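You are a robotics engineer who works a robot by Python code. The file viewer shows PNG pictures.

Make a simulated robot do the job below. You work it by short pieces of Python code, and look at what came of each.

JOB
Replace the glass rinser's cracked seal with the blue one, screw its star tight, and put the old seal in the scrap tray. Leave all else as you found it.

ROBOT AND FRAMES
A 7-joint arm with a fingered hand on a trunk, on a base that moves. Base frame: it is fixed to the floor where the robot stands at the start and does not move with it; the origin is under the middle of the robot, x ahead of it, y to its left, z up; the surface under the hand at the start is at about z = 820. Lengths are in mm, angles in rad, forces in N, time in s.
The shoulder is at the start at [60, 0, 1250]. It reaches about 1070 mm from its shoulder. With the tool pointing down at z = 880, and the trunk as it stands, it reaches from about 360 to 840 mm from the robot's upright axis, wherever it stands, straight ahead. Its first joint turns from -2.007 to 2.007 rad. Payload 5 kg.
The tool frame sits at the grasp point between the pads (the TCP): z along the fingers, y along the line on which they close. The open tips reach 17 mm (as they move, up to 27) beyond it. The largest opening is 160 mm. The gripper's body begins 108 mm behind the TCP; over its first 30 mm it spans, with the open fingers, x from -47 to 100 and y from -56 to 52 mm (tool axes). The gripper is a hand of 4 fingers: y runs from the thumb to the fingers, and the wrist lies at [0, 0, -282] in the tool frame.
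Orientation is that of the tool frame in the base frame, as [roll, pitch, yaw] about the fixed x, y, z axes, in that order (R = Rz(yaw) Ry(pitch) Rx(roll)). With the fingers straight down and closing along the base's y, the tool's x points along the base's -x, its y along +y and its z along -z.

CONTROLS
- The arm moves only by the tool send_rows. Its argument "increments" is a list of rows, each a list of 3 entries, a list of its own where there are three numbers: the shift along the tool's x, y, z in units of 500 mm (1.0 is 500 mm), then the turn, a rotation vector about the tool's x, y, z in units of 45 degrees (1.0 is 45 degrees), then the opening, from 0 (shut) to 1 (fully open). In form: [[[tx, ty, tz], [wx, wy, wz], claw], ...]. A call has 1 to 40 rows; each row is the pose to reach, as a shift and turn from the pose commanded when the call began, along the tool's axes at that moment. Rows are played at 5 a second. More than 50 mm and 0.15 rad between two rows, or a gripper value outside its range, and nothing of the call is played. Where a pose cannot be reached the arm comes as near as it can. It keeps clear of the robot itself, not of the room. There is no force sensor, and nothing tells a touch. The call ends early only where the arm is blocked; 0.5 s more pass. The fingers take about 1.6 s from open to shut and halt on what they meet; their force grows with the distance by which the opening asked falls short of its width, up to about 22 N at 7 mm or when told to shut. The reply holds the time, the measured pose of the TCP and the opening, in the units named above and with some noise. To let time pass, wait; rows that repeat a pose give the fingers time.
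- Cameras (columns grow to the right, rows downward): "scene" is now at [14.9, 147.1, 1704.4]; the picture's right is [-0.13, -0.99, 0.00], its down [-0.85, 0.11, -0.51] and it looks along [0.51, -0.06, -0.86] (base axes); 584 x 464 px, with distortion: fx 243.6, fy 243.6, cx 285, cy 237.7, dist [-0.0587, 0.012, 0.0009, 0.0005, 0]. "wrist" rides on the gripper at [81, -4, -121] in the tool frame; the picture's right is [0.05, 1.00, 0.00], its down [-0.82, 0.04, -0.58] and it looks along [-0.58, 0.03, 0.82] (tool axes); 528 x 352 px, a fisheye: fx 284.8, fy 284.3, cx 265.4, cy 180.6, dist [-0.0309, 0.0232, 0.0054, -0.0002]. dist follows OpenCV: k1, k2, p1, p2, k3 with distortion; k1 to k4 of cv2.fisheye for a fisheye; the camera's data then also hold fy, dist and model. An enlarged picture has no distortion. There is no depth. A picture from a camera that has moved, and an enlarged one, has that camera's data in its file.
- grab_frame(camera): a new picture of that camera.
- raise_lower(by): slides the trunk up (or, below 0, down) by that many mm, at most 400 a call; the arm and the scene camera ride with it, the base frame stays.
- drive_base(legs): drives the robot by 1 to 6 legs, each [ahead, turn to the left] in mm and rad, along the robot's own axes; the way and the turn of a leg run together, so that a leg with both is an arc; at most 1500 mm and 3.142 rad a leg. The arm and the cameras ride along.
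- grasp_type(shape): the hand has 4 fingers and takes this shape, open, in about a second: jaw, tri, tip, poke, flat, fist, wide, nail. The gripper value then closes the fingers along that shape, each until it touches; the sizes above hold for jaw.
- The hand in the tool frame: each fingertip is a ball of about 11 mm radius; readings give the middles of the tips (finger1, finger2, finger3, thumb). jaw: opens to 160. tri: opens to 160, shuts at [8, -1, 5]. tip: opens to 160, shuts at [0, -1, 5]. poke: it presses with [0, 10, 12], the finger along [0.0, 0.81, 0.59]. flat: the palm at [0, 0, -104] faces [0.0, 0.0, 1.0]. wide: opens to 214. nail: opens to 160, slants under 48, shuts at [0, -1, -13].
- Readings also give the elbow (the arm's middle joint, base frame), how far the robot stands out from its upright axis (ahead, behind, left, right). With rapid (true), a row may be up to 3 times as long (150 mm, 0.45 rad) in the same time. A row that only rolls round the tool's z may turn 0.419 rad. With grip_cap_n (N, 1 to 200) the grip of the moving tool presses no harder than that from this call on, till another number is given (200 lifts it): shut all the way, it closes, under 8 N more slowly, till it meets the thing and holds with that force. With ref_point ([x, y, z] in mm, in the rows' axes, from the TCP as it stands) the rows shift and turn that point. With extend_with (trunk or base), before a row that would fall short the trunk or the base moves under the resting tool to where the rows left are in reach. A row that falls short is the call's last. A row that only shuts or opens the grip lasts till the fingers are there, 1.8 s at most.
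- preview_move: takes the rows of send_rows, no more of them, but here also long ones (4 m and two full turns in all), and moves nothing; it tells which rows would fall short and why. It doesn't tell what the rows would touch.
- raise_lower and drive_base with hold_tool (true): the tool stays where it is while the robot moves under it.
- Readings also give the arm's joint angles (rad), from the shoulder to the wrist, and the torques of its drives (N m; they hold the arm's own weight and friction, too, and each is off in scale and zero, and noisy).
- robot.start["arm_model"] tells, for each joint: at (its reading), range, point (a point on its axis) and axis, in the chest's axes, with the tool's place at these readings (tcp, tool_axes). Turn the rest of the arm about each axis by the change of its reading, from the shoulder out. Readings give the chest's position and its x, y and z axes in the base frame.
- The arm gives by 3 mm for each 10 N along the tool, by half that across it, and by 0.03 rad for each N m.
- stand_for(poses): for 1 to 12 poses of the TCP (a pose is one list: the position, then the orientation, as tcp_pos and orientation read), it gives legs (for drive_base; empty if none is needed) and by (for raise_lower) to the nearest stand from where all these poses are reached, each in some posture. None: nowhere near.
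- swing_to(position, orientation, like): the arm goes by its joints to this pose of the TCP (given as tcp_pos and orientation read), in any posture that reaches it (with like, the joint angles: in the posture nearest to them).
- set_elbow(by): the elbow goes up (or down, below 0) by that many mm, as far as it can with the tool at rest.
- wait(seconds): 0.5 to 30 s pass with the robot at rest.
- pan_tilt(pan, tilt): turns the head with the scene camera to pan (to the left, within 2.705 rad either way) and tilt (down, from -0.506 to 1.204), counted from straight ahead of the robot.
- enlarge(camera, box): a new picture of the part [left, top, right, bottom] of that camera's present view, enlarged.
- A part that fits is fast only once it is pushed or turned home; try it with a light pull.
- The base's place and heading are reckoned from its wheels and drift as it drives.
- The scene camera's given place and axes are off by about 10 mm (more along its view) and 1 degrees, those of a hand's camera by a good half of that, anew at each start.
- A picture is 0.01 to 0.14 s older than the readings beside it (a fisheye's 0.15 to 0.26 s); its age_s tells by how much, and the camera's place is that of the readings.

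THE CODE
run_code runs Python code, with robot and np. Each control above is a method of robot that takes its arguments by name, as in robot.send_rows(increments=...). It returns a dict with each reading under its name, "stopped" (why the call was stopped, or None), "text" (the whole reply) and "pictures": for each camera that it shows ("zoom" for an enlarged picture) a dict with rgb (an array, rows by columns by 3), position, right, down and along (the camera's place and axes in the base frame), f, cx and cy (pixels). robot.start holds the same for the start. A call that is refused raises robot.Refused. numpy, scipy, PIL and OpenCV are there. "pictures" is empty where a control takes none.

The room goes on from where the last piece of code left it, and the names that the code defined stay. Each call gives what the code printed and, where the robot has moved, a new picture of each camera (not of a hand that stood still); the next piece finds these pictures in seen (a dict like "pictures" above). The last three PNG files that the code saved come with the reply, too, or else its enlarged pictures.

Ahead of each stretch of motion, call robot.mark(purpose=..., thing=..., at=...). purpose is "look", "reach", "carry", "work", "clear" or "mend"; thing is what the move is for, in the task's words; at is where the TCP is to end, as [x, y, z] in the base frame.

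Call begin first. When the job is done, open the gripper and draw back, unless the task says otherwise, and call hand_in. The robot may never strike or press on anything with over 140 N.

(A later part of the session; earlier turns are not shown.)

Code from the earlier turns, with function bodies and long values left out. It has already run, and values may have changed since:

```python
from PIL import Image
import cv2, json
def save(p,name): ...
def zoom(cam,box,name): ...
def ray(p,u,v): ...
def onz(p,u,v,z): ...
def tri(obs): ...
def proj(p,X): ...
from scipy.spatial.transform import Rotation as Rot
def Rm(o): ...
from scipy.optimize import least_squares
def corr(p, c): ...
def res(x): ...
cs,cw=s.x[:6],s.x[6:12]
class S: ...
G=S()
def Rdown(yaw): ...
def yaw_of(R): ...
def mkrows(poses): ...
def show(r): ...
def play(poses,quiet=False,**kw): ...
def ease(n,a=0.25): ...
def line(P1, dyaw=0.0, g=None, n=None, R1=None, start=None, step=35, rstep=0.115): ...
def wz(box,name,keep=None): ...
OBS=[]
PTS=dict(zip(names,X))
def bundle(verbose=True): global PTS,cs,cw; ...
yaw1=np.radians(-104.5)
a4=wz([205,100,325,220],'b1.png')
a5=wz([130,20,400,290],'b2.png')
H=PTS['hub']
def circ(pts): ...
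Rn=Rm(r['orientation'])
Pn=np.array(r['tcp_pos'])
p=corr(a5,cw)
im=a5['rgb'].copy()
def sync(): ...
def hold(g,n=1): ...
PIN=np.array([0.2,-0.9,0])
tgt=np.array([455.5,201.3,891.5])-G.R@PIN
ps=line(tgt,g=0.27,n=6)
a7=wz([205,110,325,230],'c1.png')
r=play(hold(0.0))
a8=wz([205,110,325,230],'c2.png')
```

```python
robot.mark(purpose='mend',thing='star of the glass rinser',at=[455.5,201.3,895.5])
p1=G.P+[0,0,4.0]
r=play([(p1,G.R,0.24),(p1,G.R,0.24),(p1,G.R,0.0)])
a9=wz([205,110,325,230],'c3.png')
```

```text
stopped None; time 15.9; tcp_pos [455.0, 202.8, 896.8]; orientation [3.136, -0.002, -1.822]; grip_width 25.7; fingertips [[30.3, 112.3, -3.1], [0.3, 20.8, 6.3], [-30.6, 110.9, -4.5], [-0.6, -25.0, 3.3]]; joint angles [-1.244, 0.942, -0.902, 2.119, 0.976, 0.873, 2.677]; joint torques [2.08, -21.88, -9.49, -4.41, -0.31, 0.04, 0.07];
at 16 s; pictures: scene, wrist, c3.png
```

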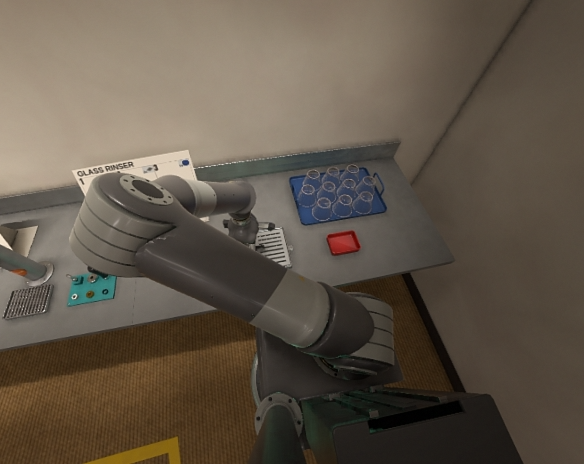

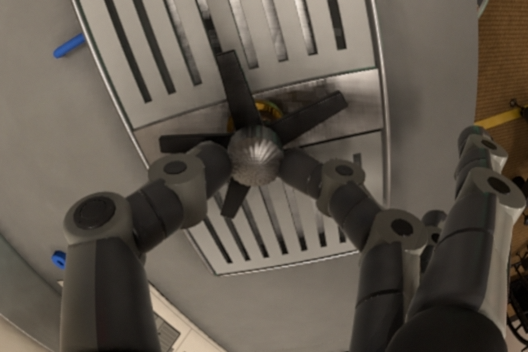

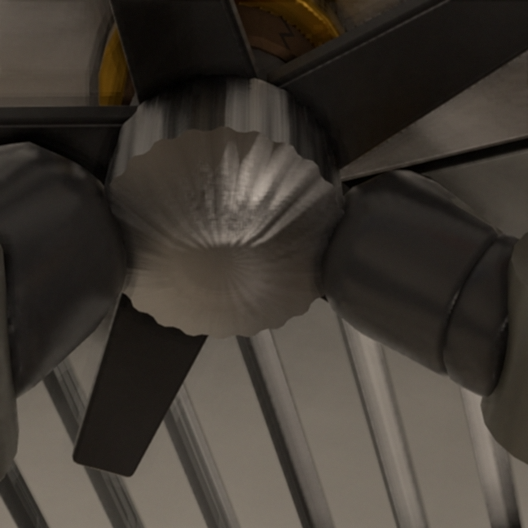

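```python
for p_,uvh,uv4 in((a7,(229,249),(109,480)),(a8,(247,245),(126,475)),(a9,(225,234),(104,468))):
    OBS.append(('w',p_,*uvh,'hub'));OBS.append(('w',p_,*uv4,'a4'))
bundle()
H=PTS['hub']
ims=[]
for p_,r in((a7,G.log[-3]),(a8,G.log[-2]),(a9,G.log[-1])):
    Rn=Rm(r['orientation']);Pn=np.array(r['tcp_pos']);p=corr(p_,cw);im=p_['rgb'].copy()
    print('hub in tool',Rn.T@(H-Pn),r['fingertips'][1],r['fingertips'][3])
    for t,rad in((r['fingertips'][1],10.7),(r['fingertips'][3],12.8)):
        T=Pn+Rn@np.array(t);uv=proj(p,T)
        cv2.circle(im,tuple(int(a) for a in uv),int(rad*p['f']/((T-p['position'])@p['along'])),(0,255,0),1)
    for zz in (H[2],PTS['a0'][2]):
        pts=np.array([proj(p,[H[0]+15*np.cos(t),H[1]+15*np.sin(t),zz]) for t in np.linspace(0,6.28,50)]).astype(np.int32)
        cv2.polylines(im,[pts],True,(255,0,0),1)
    ims.append(im)
Image.fromarray(np.hstack(ims)).save('ov.png')
a10=wz([145,70,385,310],'c4.png')
```

```text
cs [ 5.3  1.4 -8.4] [-1.   1.4  0.6] cw [4.  1.6 1.3] [-0.01, -0.27, 0.5] sd [0.5 1.6 1.8] [0.3 0.1 0.1] cost 25.773844564212304
hub [455.6 201.9 887.9] [0.3 0.5 2.3]
a0 [509.7 187.4 873.7] [0.5 0.5 2.4]
a1 [458.4 145.6 873.8] [0.4 0.5 2.4]
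a2 [403.  182.  873.8] [0.6 0.6 2.4]
a3 [420.4 245.5 873.8] [0.7 0.8 2.4]
a4 [486.5 248.6 873.7] [0.4 0.7 2.3]
s0 [540.4 183.6 844.9] [0.8 0.7 2.6]
s1 [538.3 228.4 844.8] [1.  1.  2.6]
s2 [372.2 175.  844.9] [0.7 0.8 2.6]
s3 [370.  219.  844.9] [0.8 0.9 2.6]
tab [463.7  38.2 821. ] [0.6 1.  3.2]
t0 [ 482.  -117.2  853.4] [ 6.6  4.2 14.2]
t1 [ 488.3 -231.3  850.9] [ 8.6  7.1 20. ]
bt [567.6 -29.9 821. ] [ 9.1  4.5 15.5]
res [0.9 1.  0.2 1.4 0.5 0.1 0.3 0.5 0.5 0.3 0.9 0.3 0.3 0.6 0.3 0.7 0.3 0.5
 0.1 0.4 0.6 0.5 0.1 0.1 0.1 0.1 0.3 0.5 1.1 0.3 0.1 0.6 0.2 0.7 0.2 0.7
 1.3 1.3 0.2 0.7 0.3 0.8 0.8 0.8 0.6 0.7 1.7 1.4 1.3 1.5 3.1 2.7 1.6 1.8]
hub in tool [-0.4  0.2  6.7] [0.2, 32.1, 6.3] [-0.1, -33.4, 4.6]
hub in tool [0.9 2.5 7.6] [0.1, 25.6, 6.5] [0.0, -30.8, 4.6]
hub in tool [ 0.7 -0.9  8.9] [0.3, 20.8, 6.3] [-0.6, -25.0, 3.3]
at 16 s; pictures: ov.png, c4.png
```

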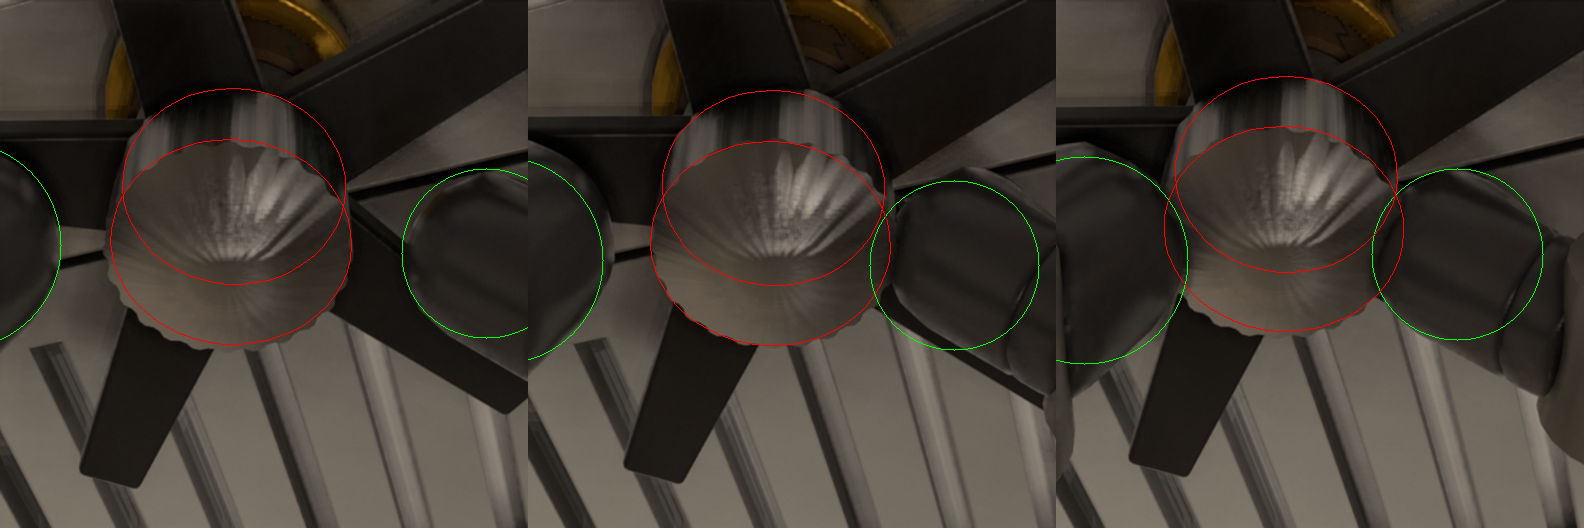

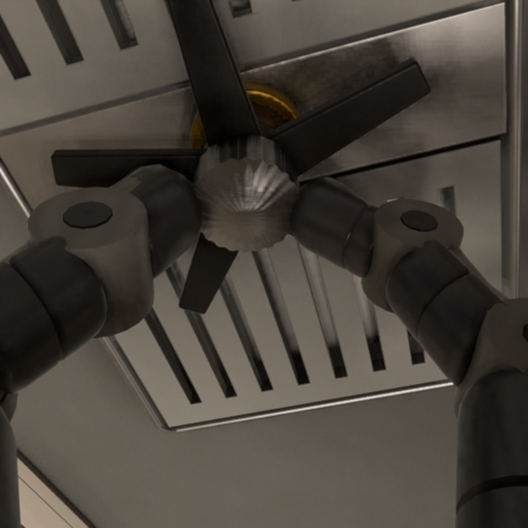

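```python
HUB=np.array([455.6,201.7])
OFF=np.array([8.3,-1.0,0])   # hub axis in the tool frame
yaw2=np.radians(-86.5);R2=Rdown(yaw2)
bias=np.array([0.,0,0])
tgt=np.r_[HUB,889.0]-R2@OFF
robot.mark(purpose='mend',thing='star of the glass rinser',at=[float(a) for a in tgt])
up=tgt.copy();up[2]=897
ps=[(G.P+[0,0,1.5],G.R,0.30)]
ps+=line(up,R1=R2,n=4,start=ps[-1])
ps+=line(tgt,n=3,start=ps[-1])
r=play(ps)
d1=wz([185,90,345,250],'d1.png')
Rn=Rm(r['orientation']);Pn=np.array(r['tcp_pos']);print(tgt,Rn.T@(np.r_[HUB,888.5]-Pn))
```

```text
stopped None; time 18.0; tcp_pos [454.8, 209.6, 890.5]; orientation [-3.139, -0.002, -1.514]; grip_width 48.1; fingertips [[30.2, 123.8, -13.3], [0.7, 34.5, 5.5], [-30.6, 125.2, -15.5], [0.8, -37.3, 4.1]]; joint angles [-1.21, 0.913, -0.833, 2.112, 0.956, 0.798, 2.431]; joint torques [1.23, -21.95, -7.68, -5.0, -0.16, 0.22, 0.04]; 
[454.1 209.9 889. ] [ 7.9 -0.3  2. ]
at 18 s; pictures: scene, wrist, d1.png
```

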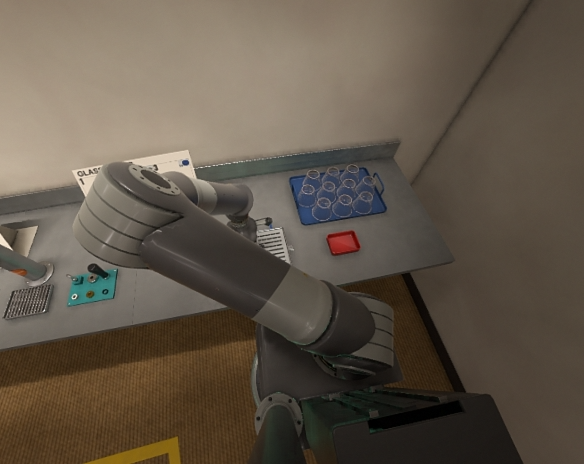

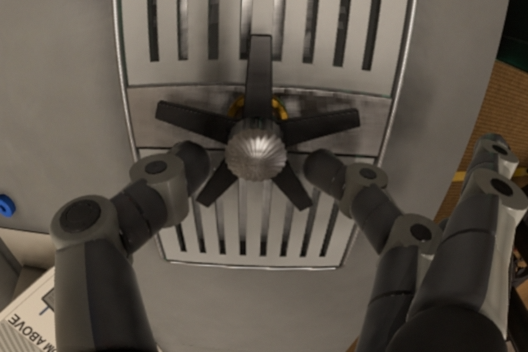

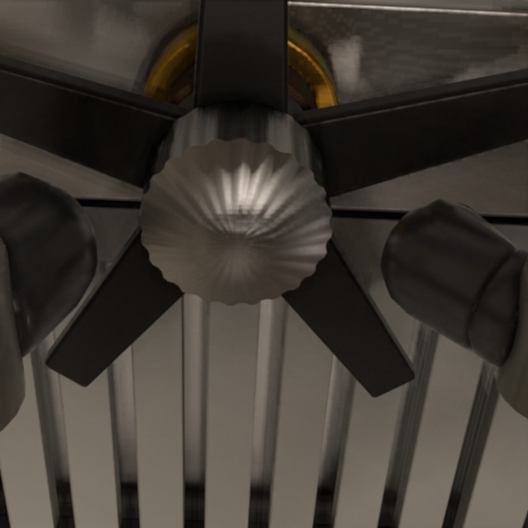

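```python
sb1=wz([0,182,50,232],'sb1.png')
robot.mark(purpose='reach',thing='star of the glass rinser',at=[454,210,889])
p1=G.P+[0,0,-1.3]
r=play([(p1,G.R,0.25),(p1,G.R,0.0)])
d2=wz([185,90,345,250],'d2.png')
Rn=Rm(r['orientation']);Pn=np.array(r['tcp_pos']);print(Rn.T@(np.r_[HUB,888.5]-Pn))
```

```text
stopped None; time 19.4; tcp_pos [454.2, 210.5, 889.8]; orientation [-3.139, -0.002, -1.514]; grip_width 28.0; fingertips [[29.7, 123.7, -12.9], [-0.1, 22.6, 6.0], [-30.3, 121.5, -10.7], [-0.2, -26.6, 3.8]]; joint angles [-1.21, 0.915, -0.831, 2.11, 0.958, 0.798, 2.431]; joint torques [0.06, -21.88, -7.79, -4.57, 0.13, 0.19, 0.09]; 
[ 8.9 -0.9  1.3]
at 19 s; pictures: scene, wrist, sb1.png, d2.png
```

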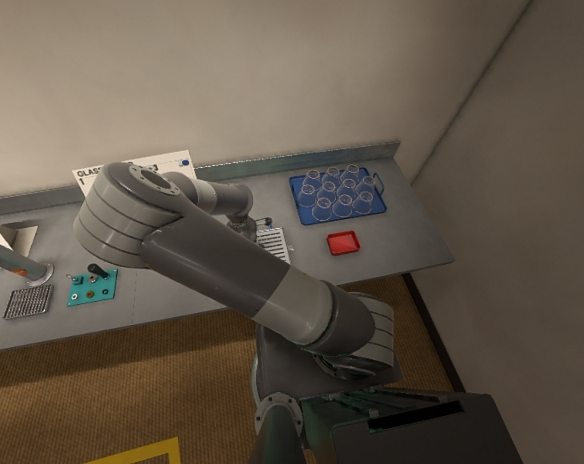

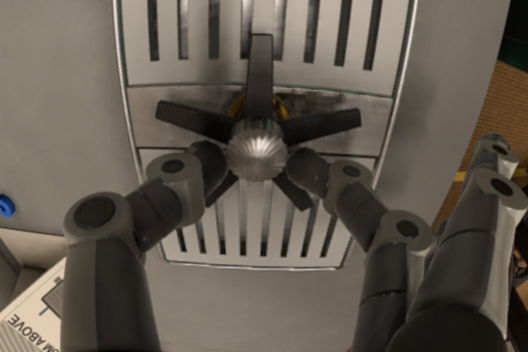

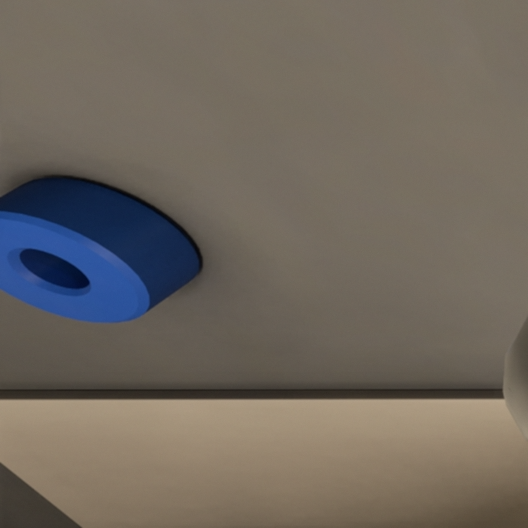

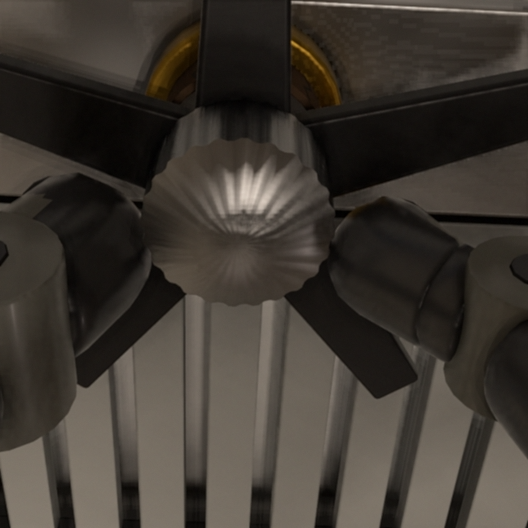

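```python
def turn(C,ang,rise=0.,g=None,n=None,start=None,rstep=0.12,a=0.15):
    Pa,Ra,ga=start if start is not None else (G.P,G.R,G.g)
    g=ga if g is None else g
    if n is None:
        n=2
        while np.max(np.diff(np.r_[0,ease(n,a)]))*abs(ang)>rstep*1.2: n+=1
    C=np.r_[C[:2],0];out=[]
    for s in ease(n,a):
        Z=Rot.from_euler('z',ang*s).as_matrix()
        out.append((C+Z@(Pa-C)+[0,0,rise*s],Z@Ra,g))
    return out
robot.mark(purpose='work',thing='unscrew the star',at=[447,200,890])
ps=turn(HUB,1.55,rise=1.0);print(len(ps))
r=play(ps)
d3=wz([185,90,345,250],'d3.png')
Rn=Rm(r['orientation']);Pn=np.array(r['tcp_pos']);print(G.P,Rn.T@(np.r_[HUB,888.5]-Pn))
```

```text
12
stopped None; time 22.3; tcp_pos [445.2, 200.5, 890.0]; orientation [-3.14, 0.006, 0.037]; grip_width 23.1; fingertips [[30.0, 98.5, 2.0], [0.4, 20.7, 5.4], [-31.0, 98.1, 3.1], [-0.1, -21.9, 3.4]]; joint angles [-0.897, 0.728, -0.471, 2.143, 0.644, 0.524, 1.206]; joint torques [0.56, -22.55, -4.99, -9.89, 0.39, -1.38, -0.02]; 
[447.3 200.4 888.7] [10.4 -0.8  1.4]
at 22 s; pictures: scene, wrist, d3.png
```

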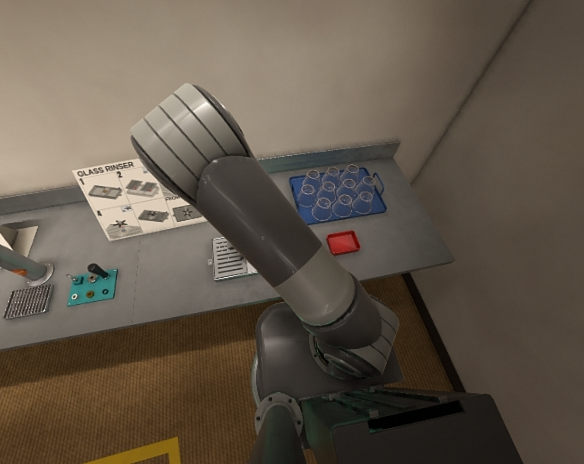

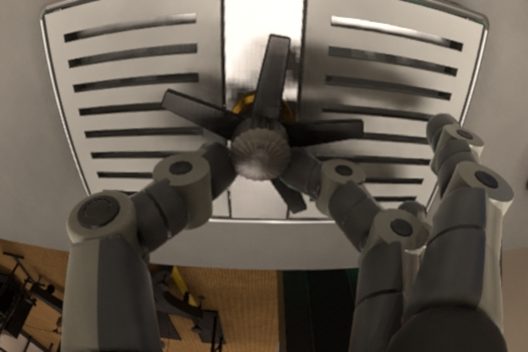

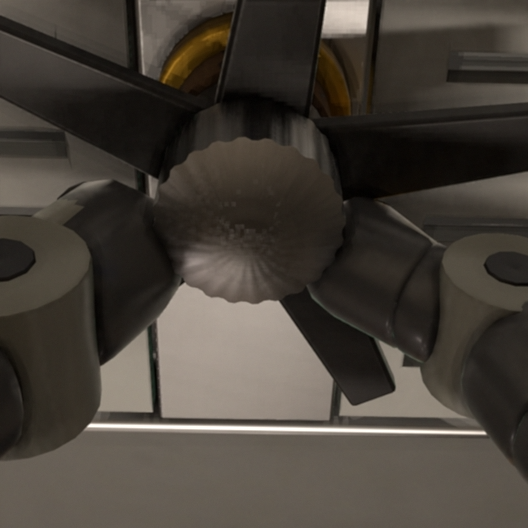

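```python
robot.mark(purpose='work',thing='unscrew the star',at=[463,205,892])
ps=turn(HUB,3.6,rise=2.5);print(len(ps))
print(robot.preview_move(increments=mkrows(ps))['text'])
r=play(ps)
d4=wz([185,90,345,250],'d4.png')
Rn=Rm(r['orientation']);Pn=np.array(r['tcp_pos']);print(G.P,Rn.T@(np.r_[HUB,888.5]-Pn))
```

```text
28
would fall short: row 24, 25, 26 (row 24: the arm would meet the robot's body; short by 0.0 mm and 0.349 rad; another posture of the arm reaches the last pose; with extend_with the robot looks for a place from which the rows are in reach)
fingertips at the last pose, as now bent (base frame): [[390.0, 279.0, 889.0], [453.0, 225.0, 886.0], [443.0, 307.0, 889.0], [474.0, 188.0, 889.0]]
stopped None; time 28.3; tcp_pos [464.3, 204.7, 892.4]; orientation [-3.138, -0.003, -2.648]; grip_width 21.6; fingertips [[30.5, 94.3, 3.8], [-0.7, 18.5, 5.5], [-29.1, 93.3, 4.1], [0.3, -23.6, 2.5]]; joint angles [-0.197, 0.707, 0.316, 2.091, -0.654, 0.489, -1.258]; joint torques [0.29, -23.77, 4.85, -5.18, 0.49, -0.09, 0.11]; 
[462.4 206.5 891.2] [9.1 1.5 3.9]
at 28 s; pictures: scene, wrist, d4.png
```

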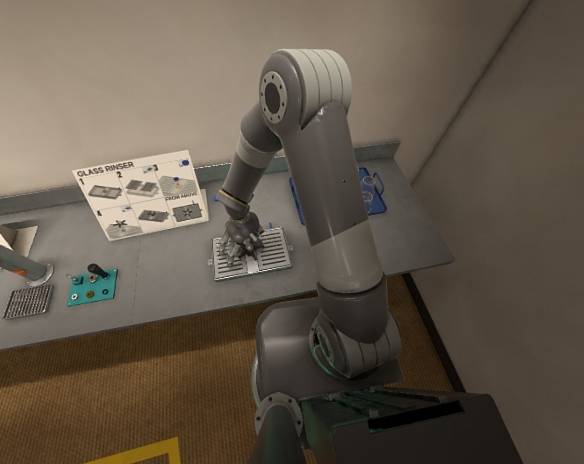

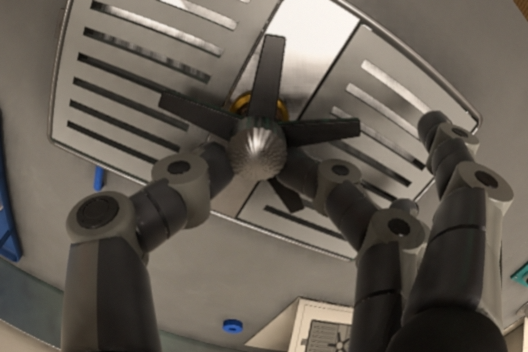

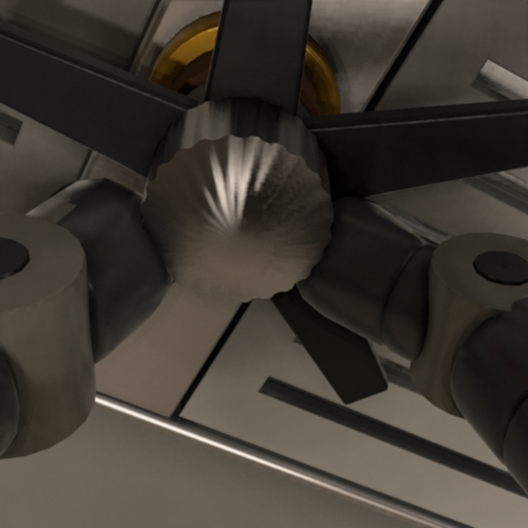

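```python
def on_axis(p,u,v,xy):
    o,d=ray(corr(p,cw),u,v);t=(np.array(xy)-o[:2])@d[:2]/(d[:2]@d[:2]);X=o+t*d;return X
for p_,uv in((d1,(236,223)),(d2,(239,223)),(d3,(251,221)),(d4,(237,220))): print(on_axis(p_,*uv,HUB))
sb2=wz([208,302,258,352],'sb2.png')
e1=wz([170,200,400,352],'e1.png')
zc=zoom('scene',[175,140,235,230],'zc.png')
print(G.last['text'])
```

```text
[455.5 201.7 889.4]
[454.7 201.7 887.4]
[455.7 199.5 894. ]
[456.7 199.5 890.3]
time: 28.3
tcp_pos: [464.3, 204.7, 892.4]
orientation: [-3.138, -0.003, -2.648]
grip_width: 21.6
shape: tip
fingertips: [[30.5, 94.3, 3.8], [-0.7, 18.5, 5.5], [-29.1, 93.3, 4.1], [0.3, -23.6, 2.5]]
joint angles: [-0.197, 0.707, 0.316, 2.091, -0.654, 0.489, -1.258]
joint torques: [0.29, -23.77, 4.85, -5.18, 0.49, -0.09, 0.11]
elbow: [331.9, 67.3, 1521.8]
joints allow a turn about the tool's z of: [5.934, -2.094]
trunk travel left (down, up): [-859.0, 131.0]
robot x, y, heading: [-2.5, -1.7, 0.001]
stands out: [531.0, 302.0, 345.0, 345.0]
chest position: [-0.3, -1.6, 1251.0]
chest axes: [[1.0, 0.0, -0.0002], [0.0, 1.0, 0.0002], [0.0002, -0.0002, 1.0]]
head pan, tilt: [-0.126, 1.031]
at 28 s; pictures: sb2.png, e1.png, zc.png
```

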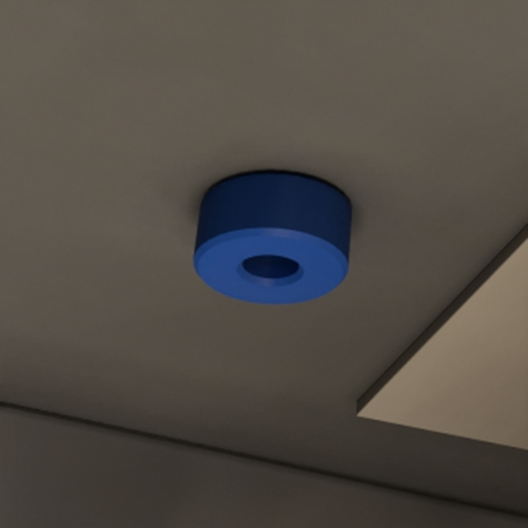

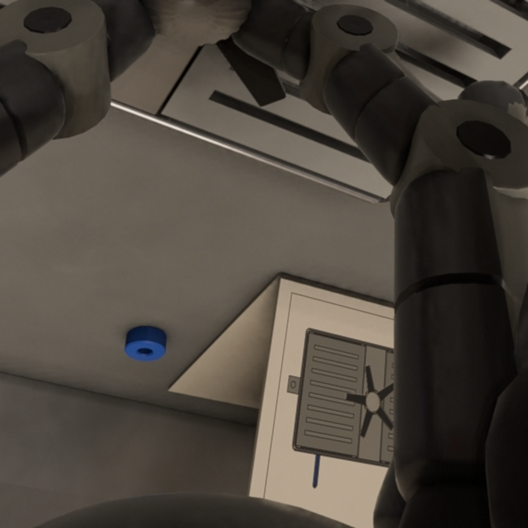

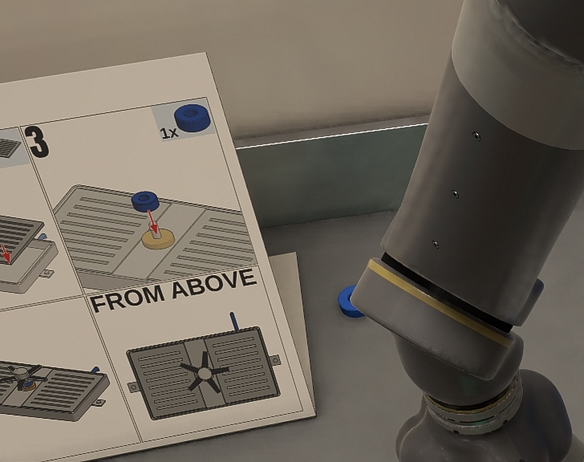

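```python
def safe(ps,**kw):
    t=robot.preview_move(increments=mkrows(ps))['text']
    if not t.startswith('every row'):
        print('PREVIEW',t);return None
    return play(ps,**kw)
robot.mark(purpose='work',thing='lift the star off its stem',at=[464,205,897])
r=safe(line(G.P+[0,0,4.5],n=3))
d5=wz([185,90,345,250],'d5.png')
```

```text
stopped None; time 29.0; tcp_pos [464.4, 204.7, 892.6]; orientation [-3.138, -0.003, -2.648]; grip_width 21.5; fingertips [[30.5, 94.3, 3.8], [-0.7, 18.5, 5.5], [-29.1, 93.3, 4.1], [0.3, -23.6, 2.5]]; joint angles [-0.194, 0.707, 0.318, 2.091, -0.653, 0.49, -1.26]; joint torques [0.11, -27.01, 5.86, -6.48, 0.43, 0.13, -0.01];
at 29 s; pictures: scene, wrist, d5.png
```

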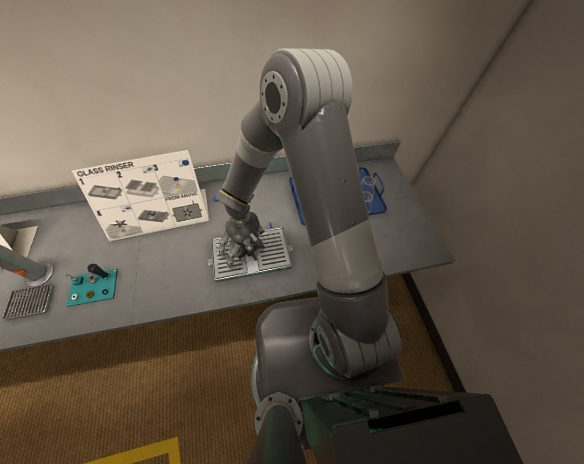

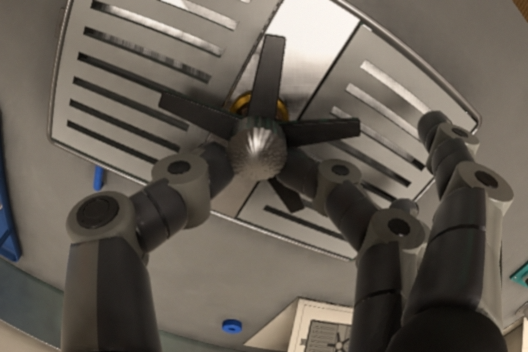

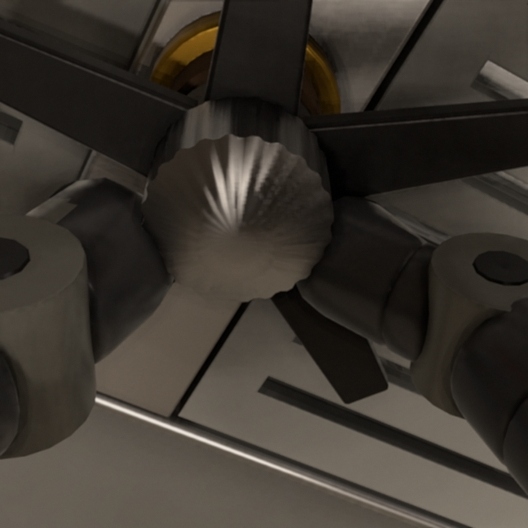

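```python
robot.mark(purpose='work',thing='unscrew the star',at=[450,208,896])
ps=turn(HUB,1.75,rise=0.0);print(len(ps))
r=safe(ps)
d6=wz([185,90,345,250],'d6.png')
print(G.P,r and r['text'])
```

```text
14
stopped None; time 32.3; tcp_pos [450.1, 207.7, 894.0]; orientation [3.133, 0.0, -0.893]; grip_width 20.0; fingertips [[30.5, 94.3, 3.8], [-0.7, 18.5, 5.5], [-29.1, 93.3, 4.1], [0.3, -23.6, 2.5]]; joint angles [0.066, 0.787, 0.635, 2.124, -1.105, 0.637, -2.702]; joint torques [1.96, -26.7, 7.3, -8.77, -0.41, -0.3, -0.07]; 
[449.6 207.5 895.7] time: 32.3
tcp_pos: [450.1, 207.7, 894.0]
orientation: [3.133, 0.0, -0.893]
grip_width: 20.0
shape: tip
fingertips: [[30.5, 94.3, 3.8], [-0.7, 18.5, 5.5], [-29.1, 93.3, 4.1], [0.3, -23.6, 2.5]]
joint angles: [0.066, 0.787, 0.635, 2.124, -1.105, 0.637, -2.702]
joint torques: [1.96, -26.7, 7.3, -8.77, -0.41, -0.3, -0.07]
elbow: [358.1, 3.6, 1499.5]
joints allow a turn about the tool's z of: [6.283, -0.349]
trunk travel left (down, up): [-859.0, 131.0]
robot x, y, heading: [-2.5, -1.7, 0.001]
stands out: [529.0, 302.0, 345.0, 345.0]
chest position: [-0.0, 0.2, 1249.3]
chest axes: [[1.0, 0.0, -0.0001], [0.0, 1.0, -0.0003], [0.0001, 0.0003, 1.0]]
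head pan, tilt: [-0.126, 1.031]
at 32 s; pictures: scene, wrist, d6.png
```

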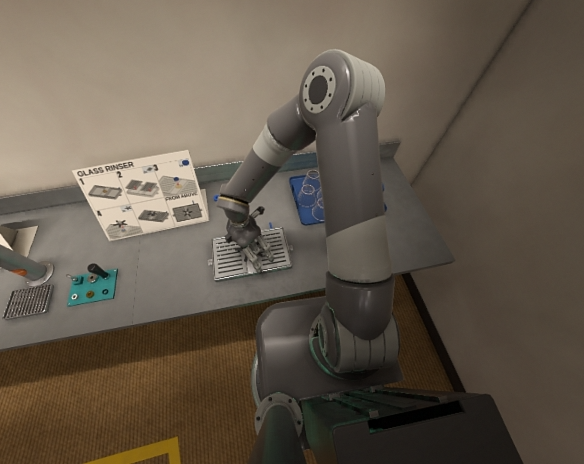

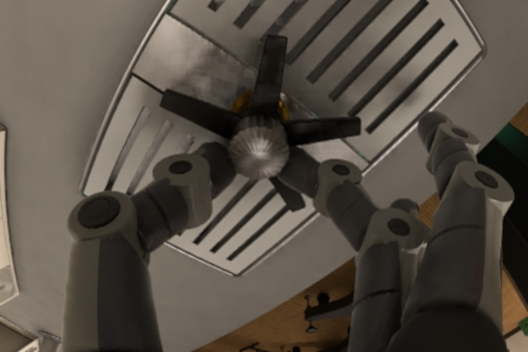

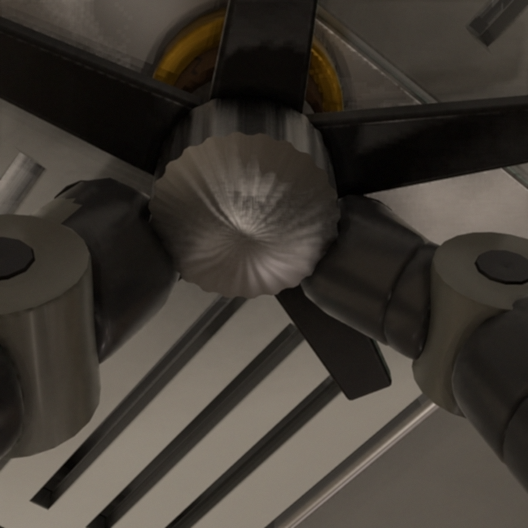

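```python
robot.mark(purpose='work',thing='lift the star off its stem',at=[450,208,899])
r=safe(line(G.P+[0,0,3.0],n=2))
d7=wz([185,90,345,250],'d7.png')
```

```text
stopped None; time 32.9; tcp_pos [450.0, 207.6, 894.3]; orientation [3.136, 0.003, -0.892]; grip_width 19.8; fingertips [[30.5, 94.3, 3.8], [-0.4, 19.0, 7.3], [-29.1, 93.3, 4.1], [0.3, -23.6, 2.5]]; joint angles [0.072, 0.787, 0.639, 2.126, -1.103, 0.637, -2.709]; joint torques [2.04, -29.96, 8.27, -8.58, -0.41, 0.06, -0.02];
at 33 s; pictures: scene, wrist, d7.png
```

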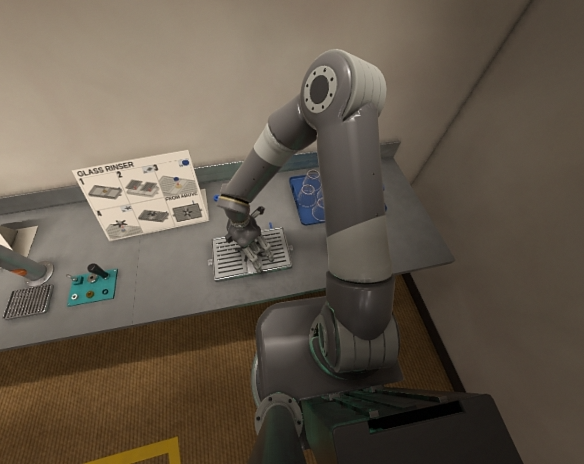

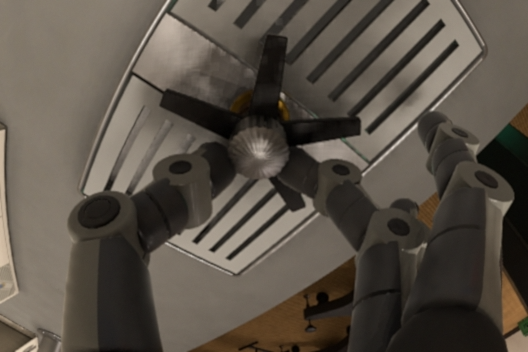

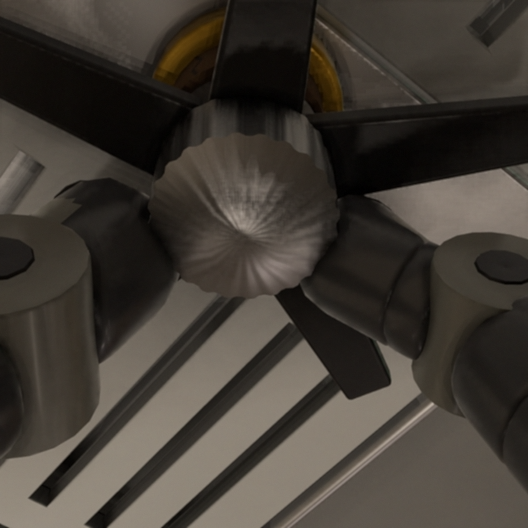

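```python
w=seen['wrist']
X1=onz(corr(w,cw),277,37,877);print(X1,np.degrees(np.arctan2(*(X1[:2]-HUB)[::-1])),np.degrees(yaw_of(G.R)))
arm_az=np.arctan2(*(X1[:2]-HUB)[::-1])
OFF=np.array([7.2,-1.0,0])
R3=Rdown(arm_az);t3=np.r_[HUB,905]-R3@OFF
robot.mark(purpose='reach',thing='star, grip anew for the second stroke',at=[float(t3[0]),float(t3[1]),892])
ps=[(G.P.copy(),G.R,0.40)]
ps+=line(t3,R1=R3,n=3,start=ps[-1])
Pa,Ra,ga=ps[-1]
for s_ in ease(19,0.15): ps.append((Pa,Rot.from_euler('z',-2*np.pi*s_).as_matrix()@Ra,ga))
print(np.max(np.diff(ease(19,0.15)))*2*np.pi)
print(robot.preview_move(increments=mkrows(ps))['text'])
```

```text
[484.5 153.4 877. ] -59.156552025579664 -51.15912135973196
0.36952286680688873
would fall short: row 14, 15, 16, 17, 18, 19, 20, 21 (row 14: joint 7 at its end (1 is at the shoulder); short by 2.0 mm and 2.374 rad; another posture of the arm reaches the last pose; with extend_with the robot looks for a place from which the rows are in reach)
fingertips at the last pose, as now bent (base frame): [[386.0, 134.0, 902.0], [435.0, 198.0, 899.0], [356.0, 185.0, 902.0], [471.0, 220.0, 903.0]]
at 33 s; pictures: scene, wrist
```

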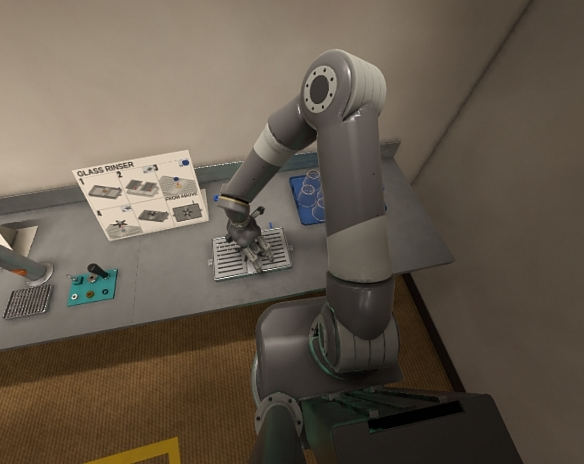

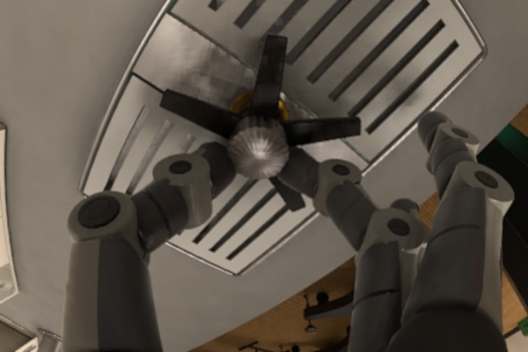

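```python
def mkrows(poses):
    rows=[];wp=np.zeros(3)
    for P,R,g in poses:
        t=G.R.T@(np.array(P)-G.P)/500
        w=Rot.from_matrix(G.R.T@R).as_rotvec();n=np.linalg.norm(w)
        ax=w/n if n>1e-7 else (wp/np.linalg.norm(wp) if np.linalg.norm(wp)>1e-7 else np.array([0,0,1.]))
        w=min((w+2*np.pi*k*ax for k in(-2,-1,0,1,2)),key=lambda v:np.linalg.norm(v-wp));wp=w
        rows.append([[float(a) for a in t],[float(a) for a in w/(np.pi/4)],float(np.clip(g,0,1))])
    return rows
r=safe(ps)
if r:
    print(r['text'])
    f1=wz([145,20,385,260],'f1.png')
```

```text
stopped None; time 38.9; tcp_pos [450.6, 209.5, 905.3]; orientation [-3.136, 0.003, -1.037]; grip_width 64.4; fingertips [[30.3, 125.4, -15.3], [-0.5, 43.1, 5.7], [-30.2, 125.2, -14.3], [-0.5, -45.2, 4.3]]; joint angles [-1.121, 0.796, -0.728, 2.129, 0.82, 0.7, 2.084]; joint torques [0.78, -21.9, -6.54, -5.48, 0.03, 0.18, 0.06]; 
time: 38.9
tcp_pos: [450.6, 209.5, 905.3]
orientation: [-3.136, 0.003, -1.037]
grip_width: 64.4
shape: tip
fingertips: [[30.3, 125.4, -15.3], [-0.5, 43.1, 5.7], [-30.2, 125.2, -14.3], [-0.5, -45.2, 4.3]]
joint angles: [-1.121, 0.796, -0.728, 2.129, 0.82, 0.7, 2.084]
joint torques: [0.78, -21.9, -6.54, -5.48, 0.03, 0.18, 0.06]
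elbow: [211.5, 258.6, 1498.7]
joints allow a turn about the tool's z of: [1.396, -6.283]
trunk travel left (down, up): [-859.0, 131.0]
robot x, y, heading: [-2.5, -1.7, 0.001]
stands out: [537.0, 302.0, 345.0, 345.0]
chest position: [-1.0, 0.5, 1249.7]
chest axes: [[1.0, 0.0, 0.0002], [0.0, 1.0, -0.0003], [-0.0002, 0.0003, 1.0]]
head pan, tilt: [-0.126, 1.031]
at 39 s; pictures: scene, wrist, f1.png
```

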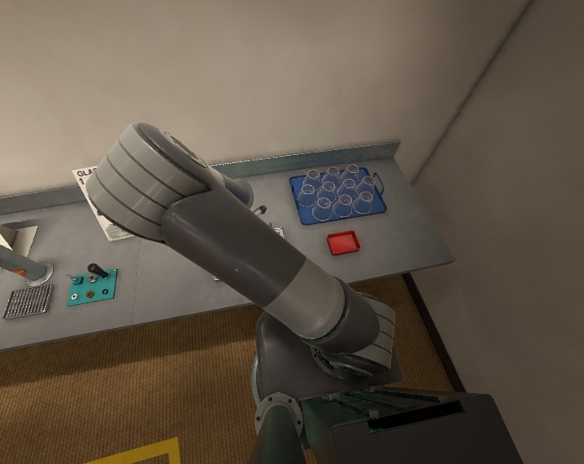

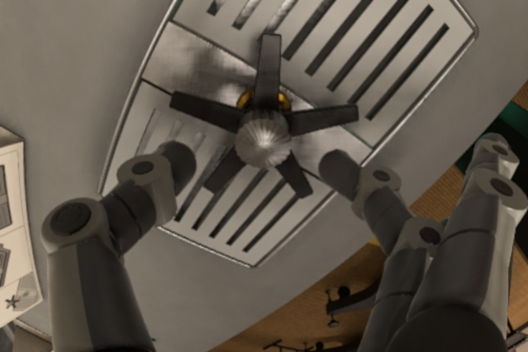

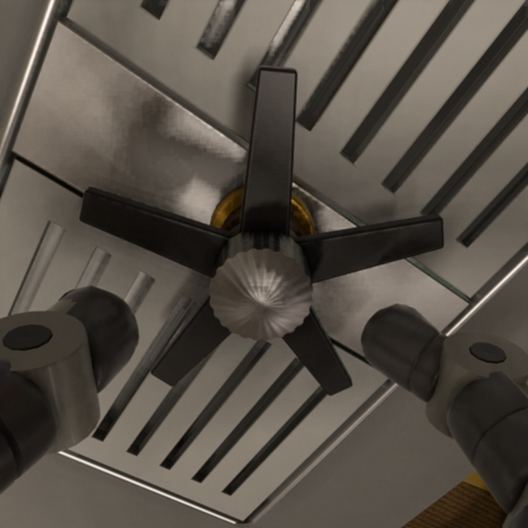

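```python
RA=np.mean([np.linalg.norm((PTS['a%d'%i]-PTS['hub'])[:2]) for i in range(5)]);HH=PTS['hub'][2]-PTS['a0'][2];print(RA,HH)
def starfit(p_,arms,hub,x0,tilt=False):
    # arms: dict k->uv, k-th arm counter-clockwise from the reference arm; x0=[x,y,z_arm,yaw]
    p=corr(p_,cw)
    def pts(x):
        Rr=Rot.from_rotvec([x[4],x[5],0]).as_matrix() if tilt else np.eye(3)
        out=[x[:3]+Rr@np.array([RA*np.cos(x[3]+k*2*np.pi/5),RA*np.sin(x[3]+k*2*np.pi/5),0]) for k in arms]
        if hub is not None: out.append(x[:3]+Rr@np.array([0,0,HH]))
        return out
    uv=list(arms.values())+([hub] if hub is not None else [])
    s=least_squares(lambda x:np.concatenate([proj(p,X)-u for X,u in zip(pts(x),uv)]),np.r_[x0,[0,0] if tilt else []])
    return s.x[:3],np.degrees(s.x[3:]),np.sqrt(np.mean(s.fun**2))
A={0:(279,71),-1:(442,233),-2:(341,390),2:(162,380),1:(84,207)}
print(starfit(f1,A,(261,295),[455,201,876,-1.03]),starfit(f1,A,(261,295),[455,201,876,-1.03],True))
print(starfit(a5,{0:(203,96),-1:(371,167),2:(209,340),1:(111,234)},(247,259),[455,201,876,-1.5]))
pc=corr(f1,cw)
print(onz(pc,57,19,845),onz(pc,12,152,845),onz(pc,470,301,845),PTS['s0'],PTS['s1'],PTS['s2'])
```

```text
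56.14293549145515 14.271108669481237
(array([453.1, 200.6, 877.2]), array([-61.5]), np.float64(0.6398900764918946)) (array([453.1, 200.5, 877.4]), array([-61.6,  -0.2,  -0.8]), np.float64(0.368655877771652))
(array([455.4, 201.9, 875.1]), array([-87.4]), np.float64(0.8374408436095697))
[539.6 177.8 845. ] [539.4 222.  845. ] [368.7 178.6 845. ] [540.4 183.6 844.9] [538.3 228.4 844.8] [372.2 175.  844.9]
at 39 s; pictures: none, as the robot has not moved
```

```python
f2=wz([145,20,385,260],'f2.png')
print(f1['age_s'],f2['age_s'],f1['position'],f2['position'],np.abs(f1['rgb'].astype(int)-f2['rgb']).mean())
r=robot.grab_frame(camera='wrist');print(r['text'])
pc=corr(f2,cw);im=f2['rgb'].copy()
for k in('s0','s1','s2','s3'):
    cv2.circle(im,tuple(int(a) for a in proj(pc,PTS[k])),4,(0,255,0),1)
Image.fromarray(im).save('f2o.png')
```

```text
0.182 0.182 [ 495.2  140.7 1026.3] [ 495.2  140.7 1026.3] 2.461552073767983
taken
at 39 s; pictures: f2.png, f2o.png
```

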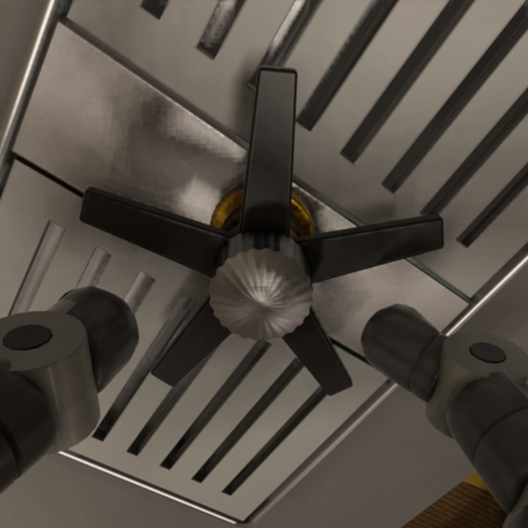

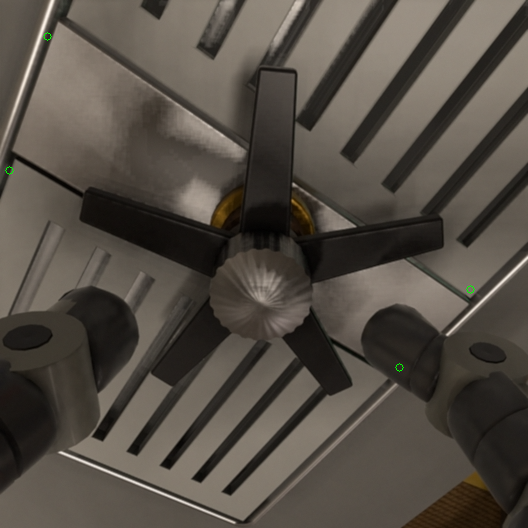

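```python
t4=np.r_[HUB,890.3]-G.R@OFF
ps=line(t4,g=0.28,n=4);ps+=[ps[-1]]
r=safe(ps)
f3=wz([145,20,385,260],'f3.png')
pc=corr(f3,cw);im=f3['rgb'].copy()
for k in('s0','s1','s2','s3'):
    cv2.circle(im,tuple(int(a) for a in proj(pc,PTS[k])),4,(0,255,0),1)
Image.fromarray(im).save('f3.png');print(t4)
```

```text
stopped None; time 40.3; tcp_pos [453.0, 208.1, 891.6]; orientation [-3.135, -0.001, -1.029]; grip_width 44.0; fingertips [[29.6, 124.9, -13.2], [0.3, 32.1, 5.9], [-30.2, 125.2, -14.3], [-0.3, -35.5, 3.9]]; joint angles [-1.096, 0.822, -0.695, 2.124, 0.862, 0.672, 2.056]; joint torques [0.44, -22.4, -5.78, -5.25, -0.09, 0.05, -0.02]; 
[451.1 207.4 890.3]
at 40 s; pictures: scene, wrist, f3.png
```

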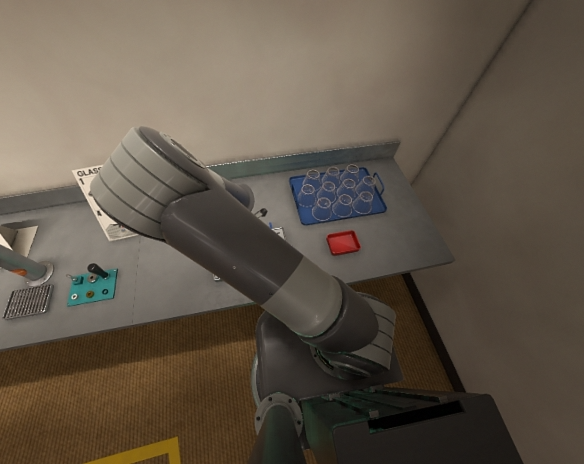

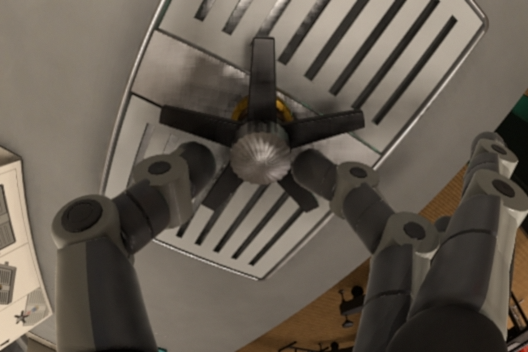

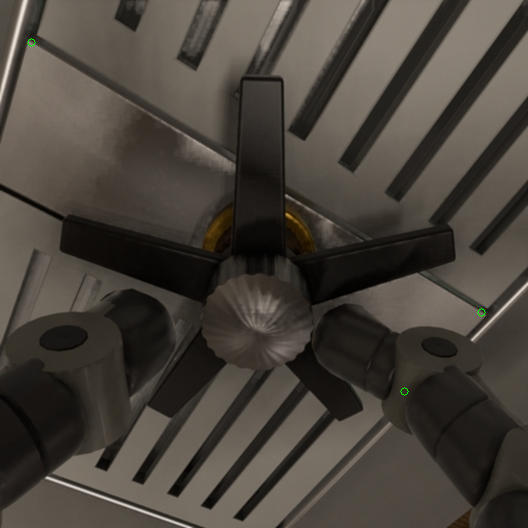

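```python
A={0:(262,79),-1:(453,245),-2:(351,414),2:(158,411),1:(64,237)}
fit=starfit(f3,A,(257,322),[455,201,876,-1.03]);print(fit)
Rn=Rm(G.last['orientation']);Pn=np.array(G.last['tcp_pos']);hub_t=Rn.T@(fit[0]+[0,0,HH]-Pn);print(hub_t)
dP=G.R@np.array([hub_t[0]-7.2,hub_t[1]+1.0,0]);print(dP)
dP=np.clip(dP,-2.5,2.5)
ps=[(G.P+dP,G.R,0.24),(G.P+dP,G.R,0.0)]
r=safe(ps)
f4=wz([145,20,385,260],'f4.png')
```

```text
(array([454.3, 200.4, 877.7]), array([-58.]), np.float64(0.9262418608226157))
[ 7.3  2.8 -0.4]
[-3.2 -2.   0. ]
stopped None; time 42.2; tcp_pos [448.4, 206.5, 891.9]; orientation [3.136, 0.001, -1.033]; grip_width 24.2; fingertips [[29.7, 109.2, -2.6], [0.5, 20.0, 5.4], [-29.9, 108.9, -2.2], [-0.3, -23.7, 3.6]]; joint angles [-1.101, 0.822, -0.702, 2.126, 0.85, 0.681, 2.065]; joint torques [-0.09, -21.78, -5.37, -3.71, -0.17, 0.75, 0.08];
at 42 s; pictures: scene, wrist, f4.png
```

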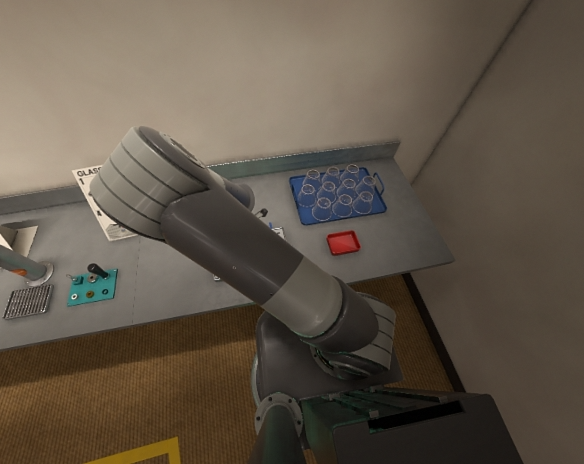

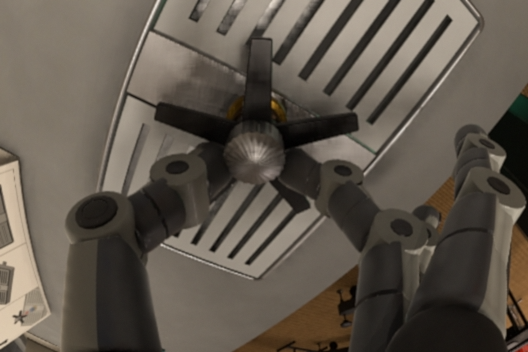

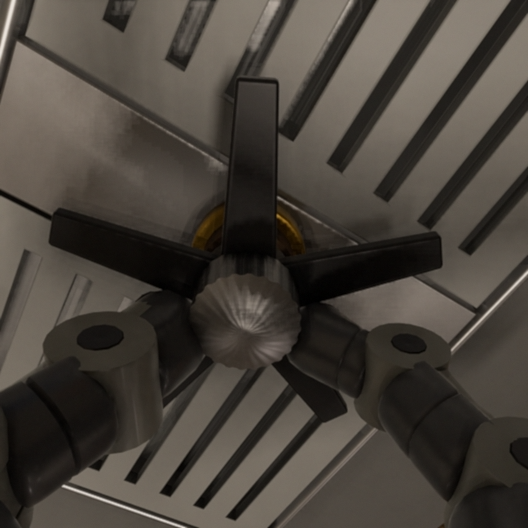

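```python
HUB=np.array([454.8,201.0])
robot.mark(purpose='work',thing='unscrew the star',at=[461,197,896])
ps=turn(HUB,3.1,rise=5.0);print(len(ps))
r=safe(ps)
f5=wz([145,20,385,260],'f5.png');print(G.P)
```

```text
25
stopped None; time 47.5; tcp_pos [462.0, 194.1, 892.6]; orientation [-3.138, 0.004, 2.07]; grip_width 22.5; fingertips [[29.1, 93.9, 4.7], [-0.7, 19.1, 6.3], [-29.4, 94.6, 4.8], [-0.3, -23.7, 3.6]]; joint angles [-0.445, 0.667, 0.009, 2.115, -0.131, 0.421, -0.131]; joint torques [-1.78, -29.05, 3.15, -10.64, 0.46, -0.96, 0.06]; 
[460.9 196.4 895.3]
at 47 s; pictures: scene, wrist, f5.png
```

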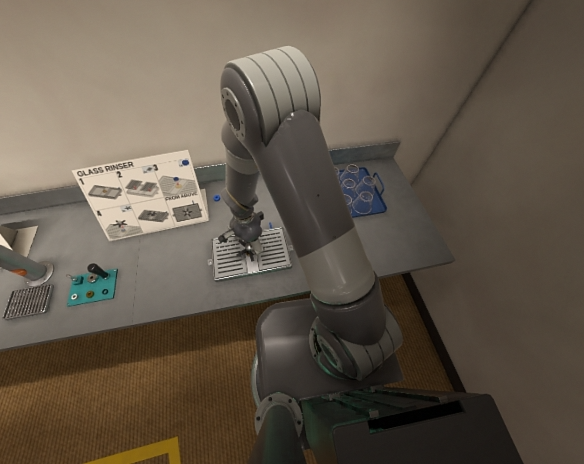

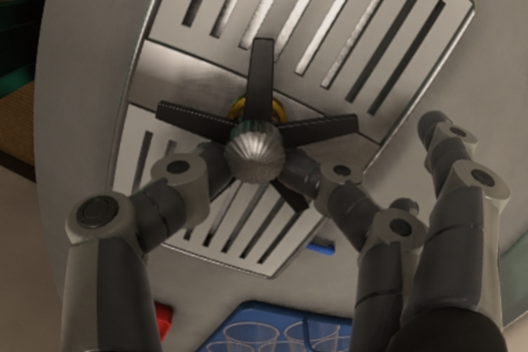

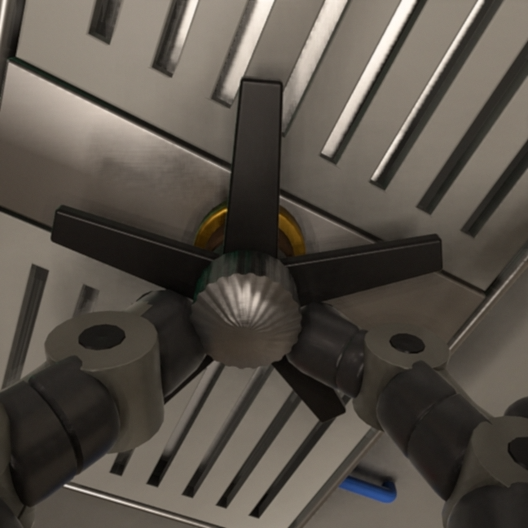

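```python
robot.mark(purpose='work',thing='unscrew the star',at=[449,206,896])
ps=turn(HUB,3.1,rise=0.3);print(len(ps))
r=safe(ps)
f6=wz([145,20,385,260],'f6.png');print(G.P)
```

```text
25
stopped None; time 52.9; tcp_pos [449.7, 206.9, 894.9]; orientation [3.137, 0.003, -1.11]; grip_width 22.0; fingertips [[29.1, 93.9, 4.7], [-0.7, 19.1, 6.3], [-29.4, 94.6, 4.8], [-0.3, -23.7, 3.6]]; joint angles [0.052, 0.771, 0.611, 2.129, -1.063, 0.609, -2.508]; joint torques [0.68, -24.31, 6.51, -4.81, 0.3, 0.79, 0.01]; 
[448.9 205.9 895.6]
at 53 s; pictures: scene, wrist, f6.png
```

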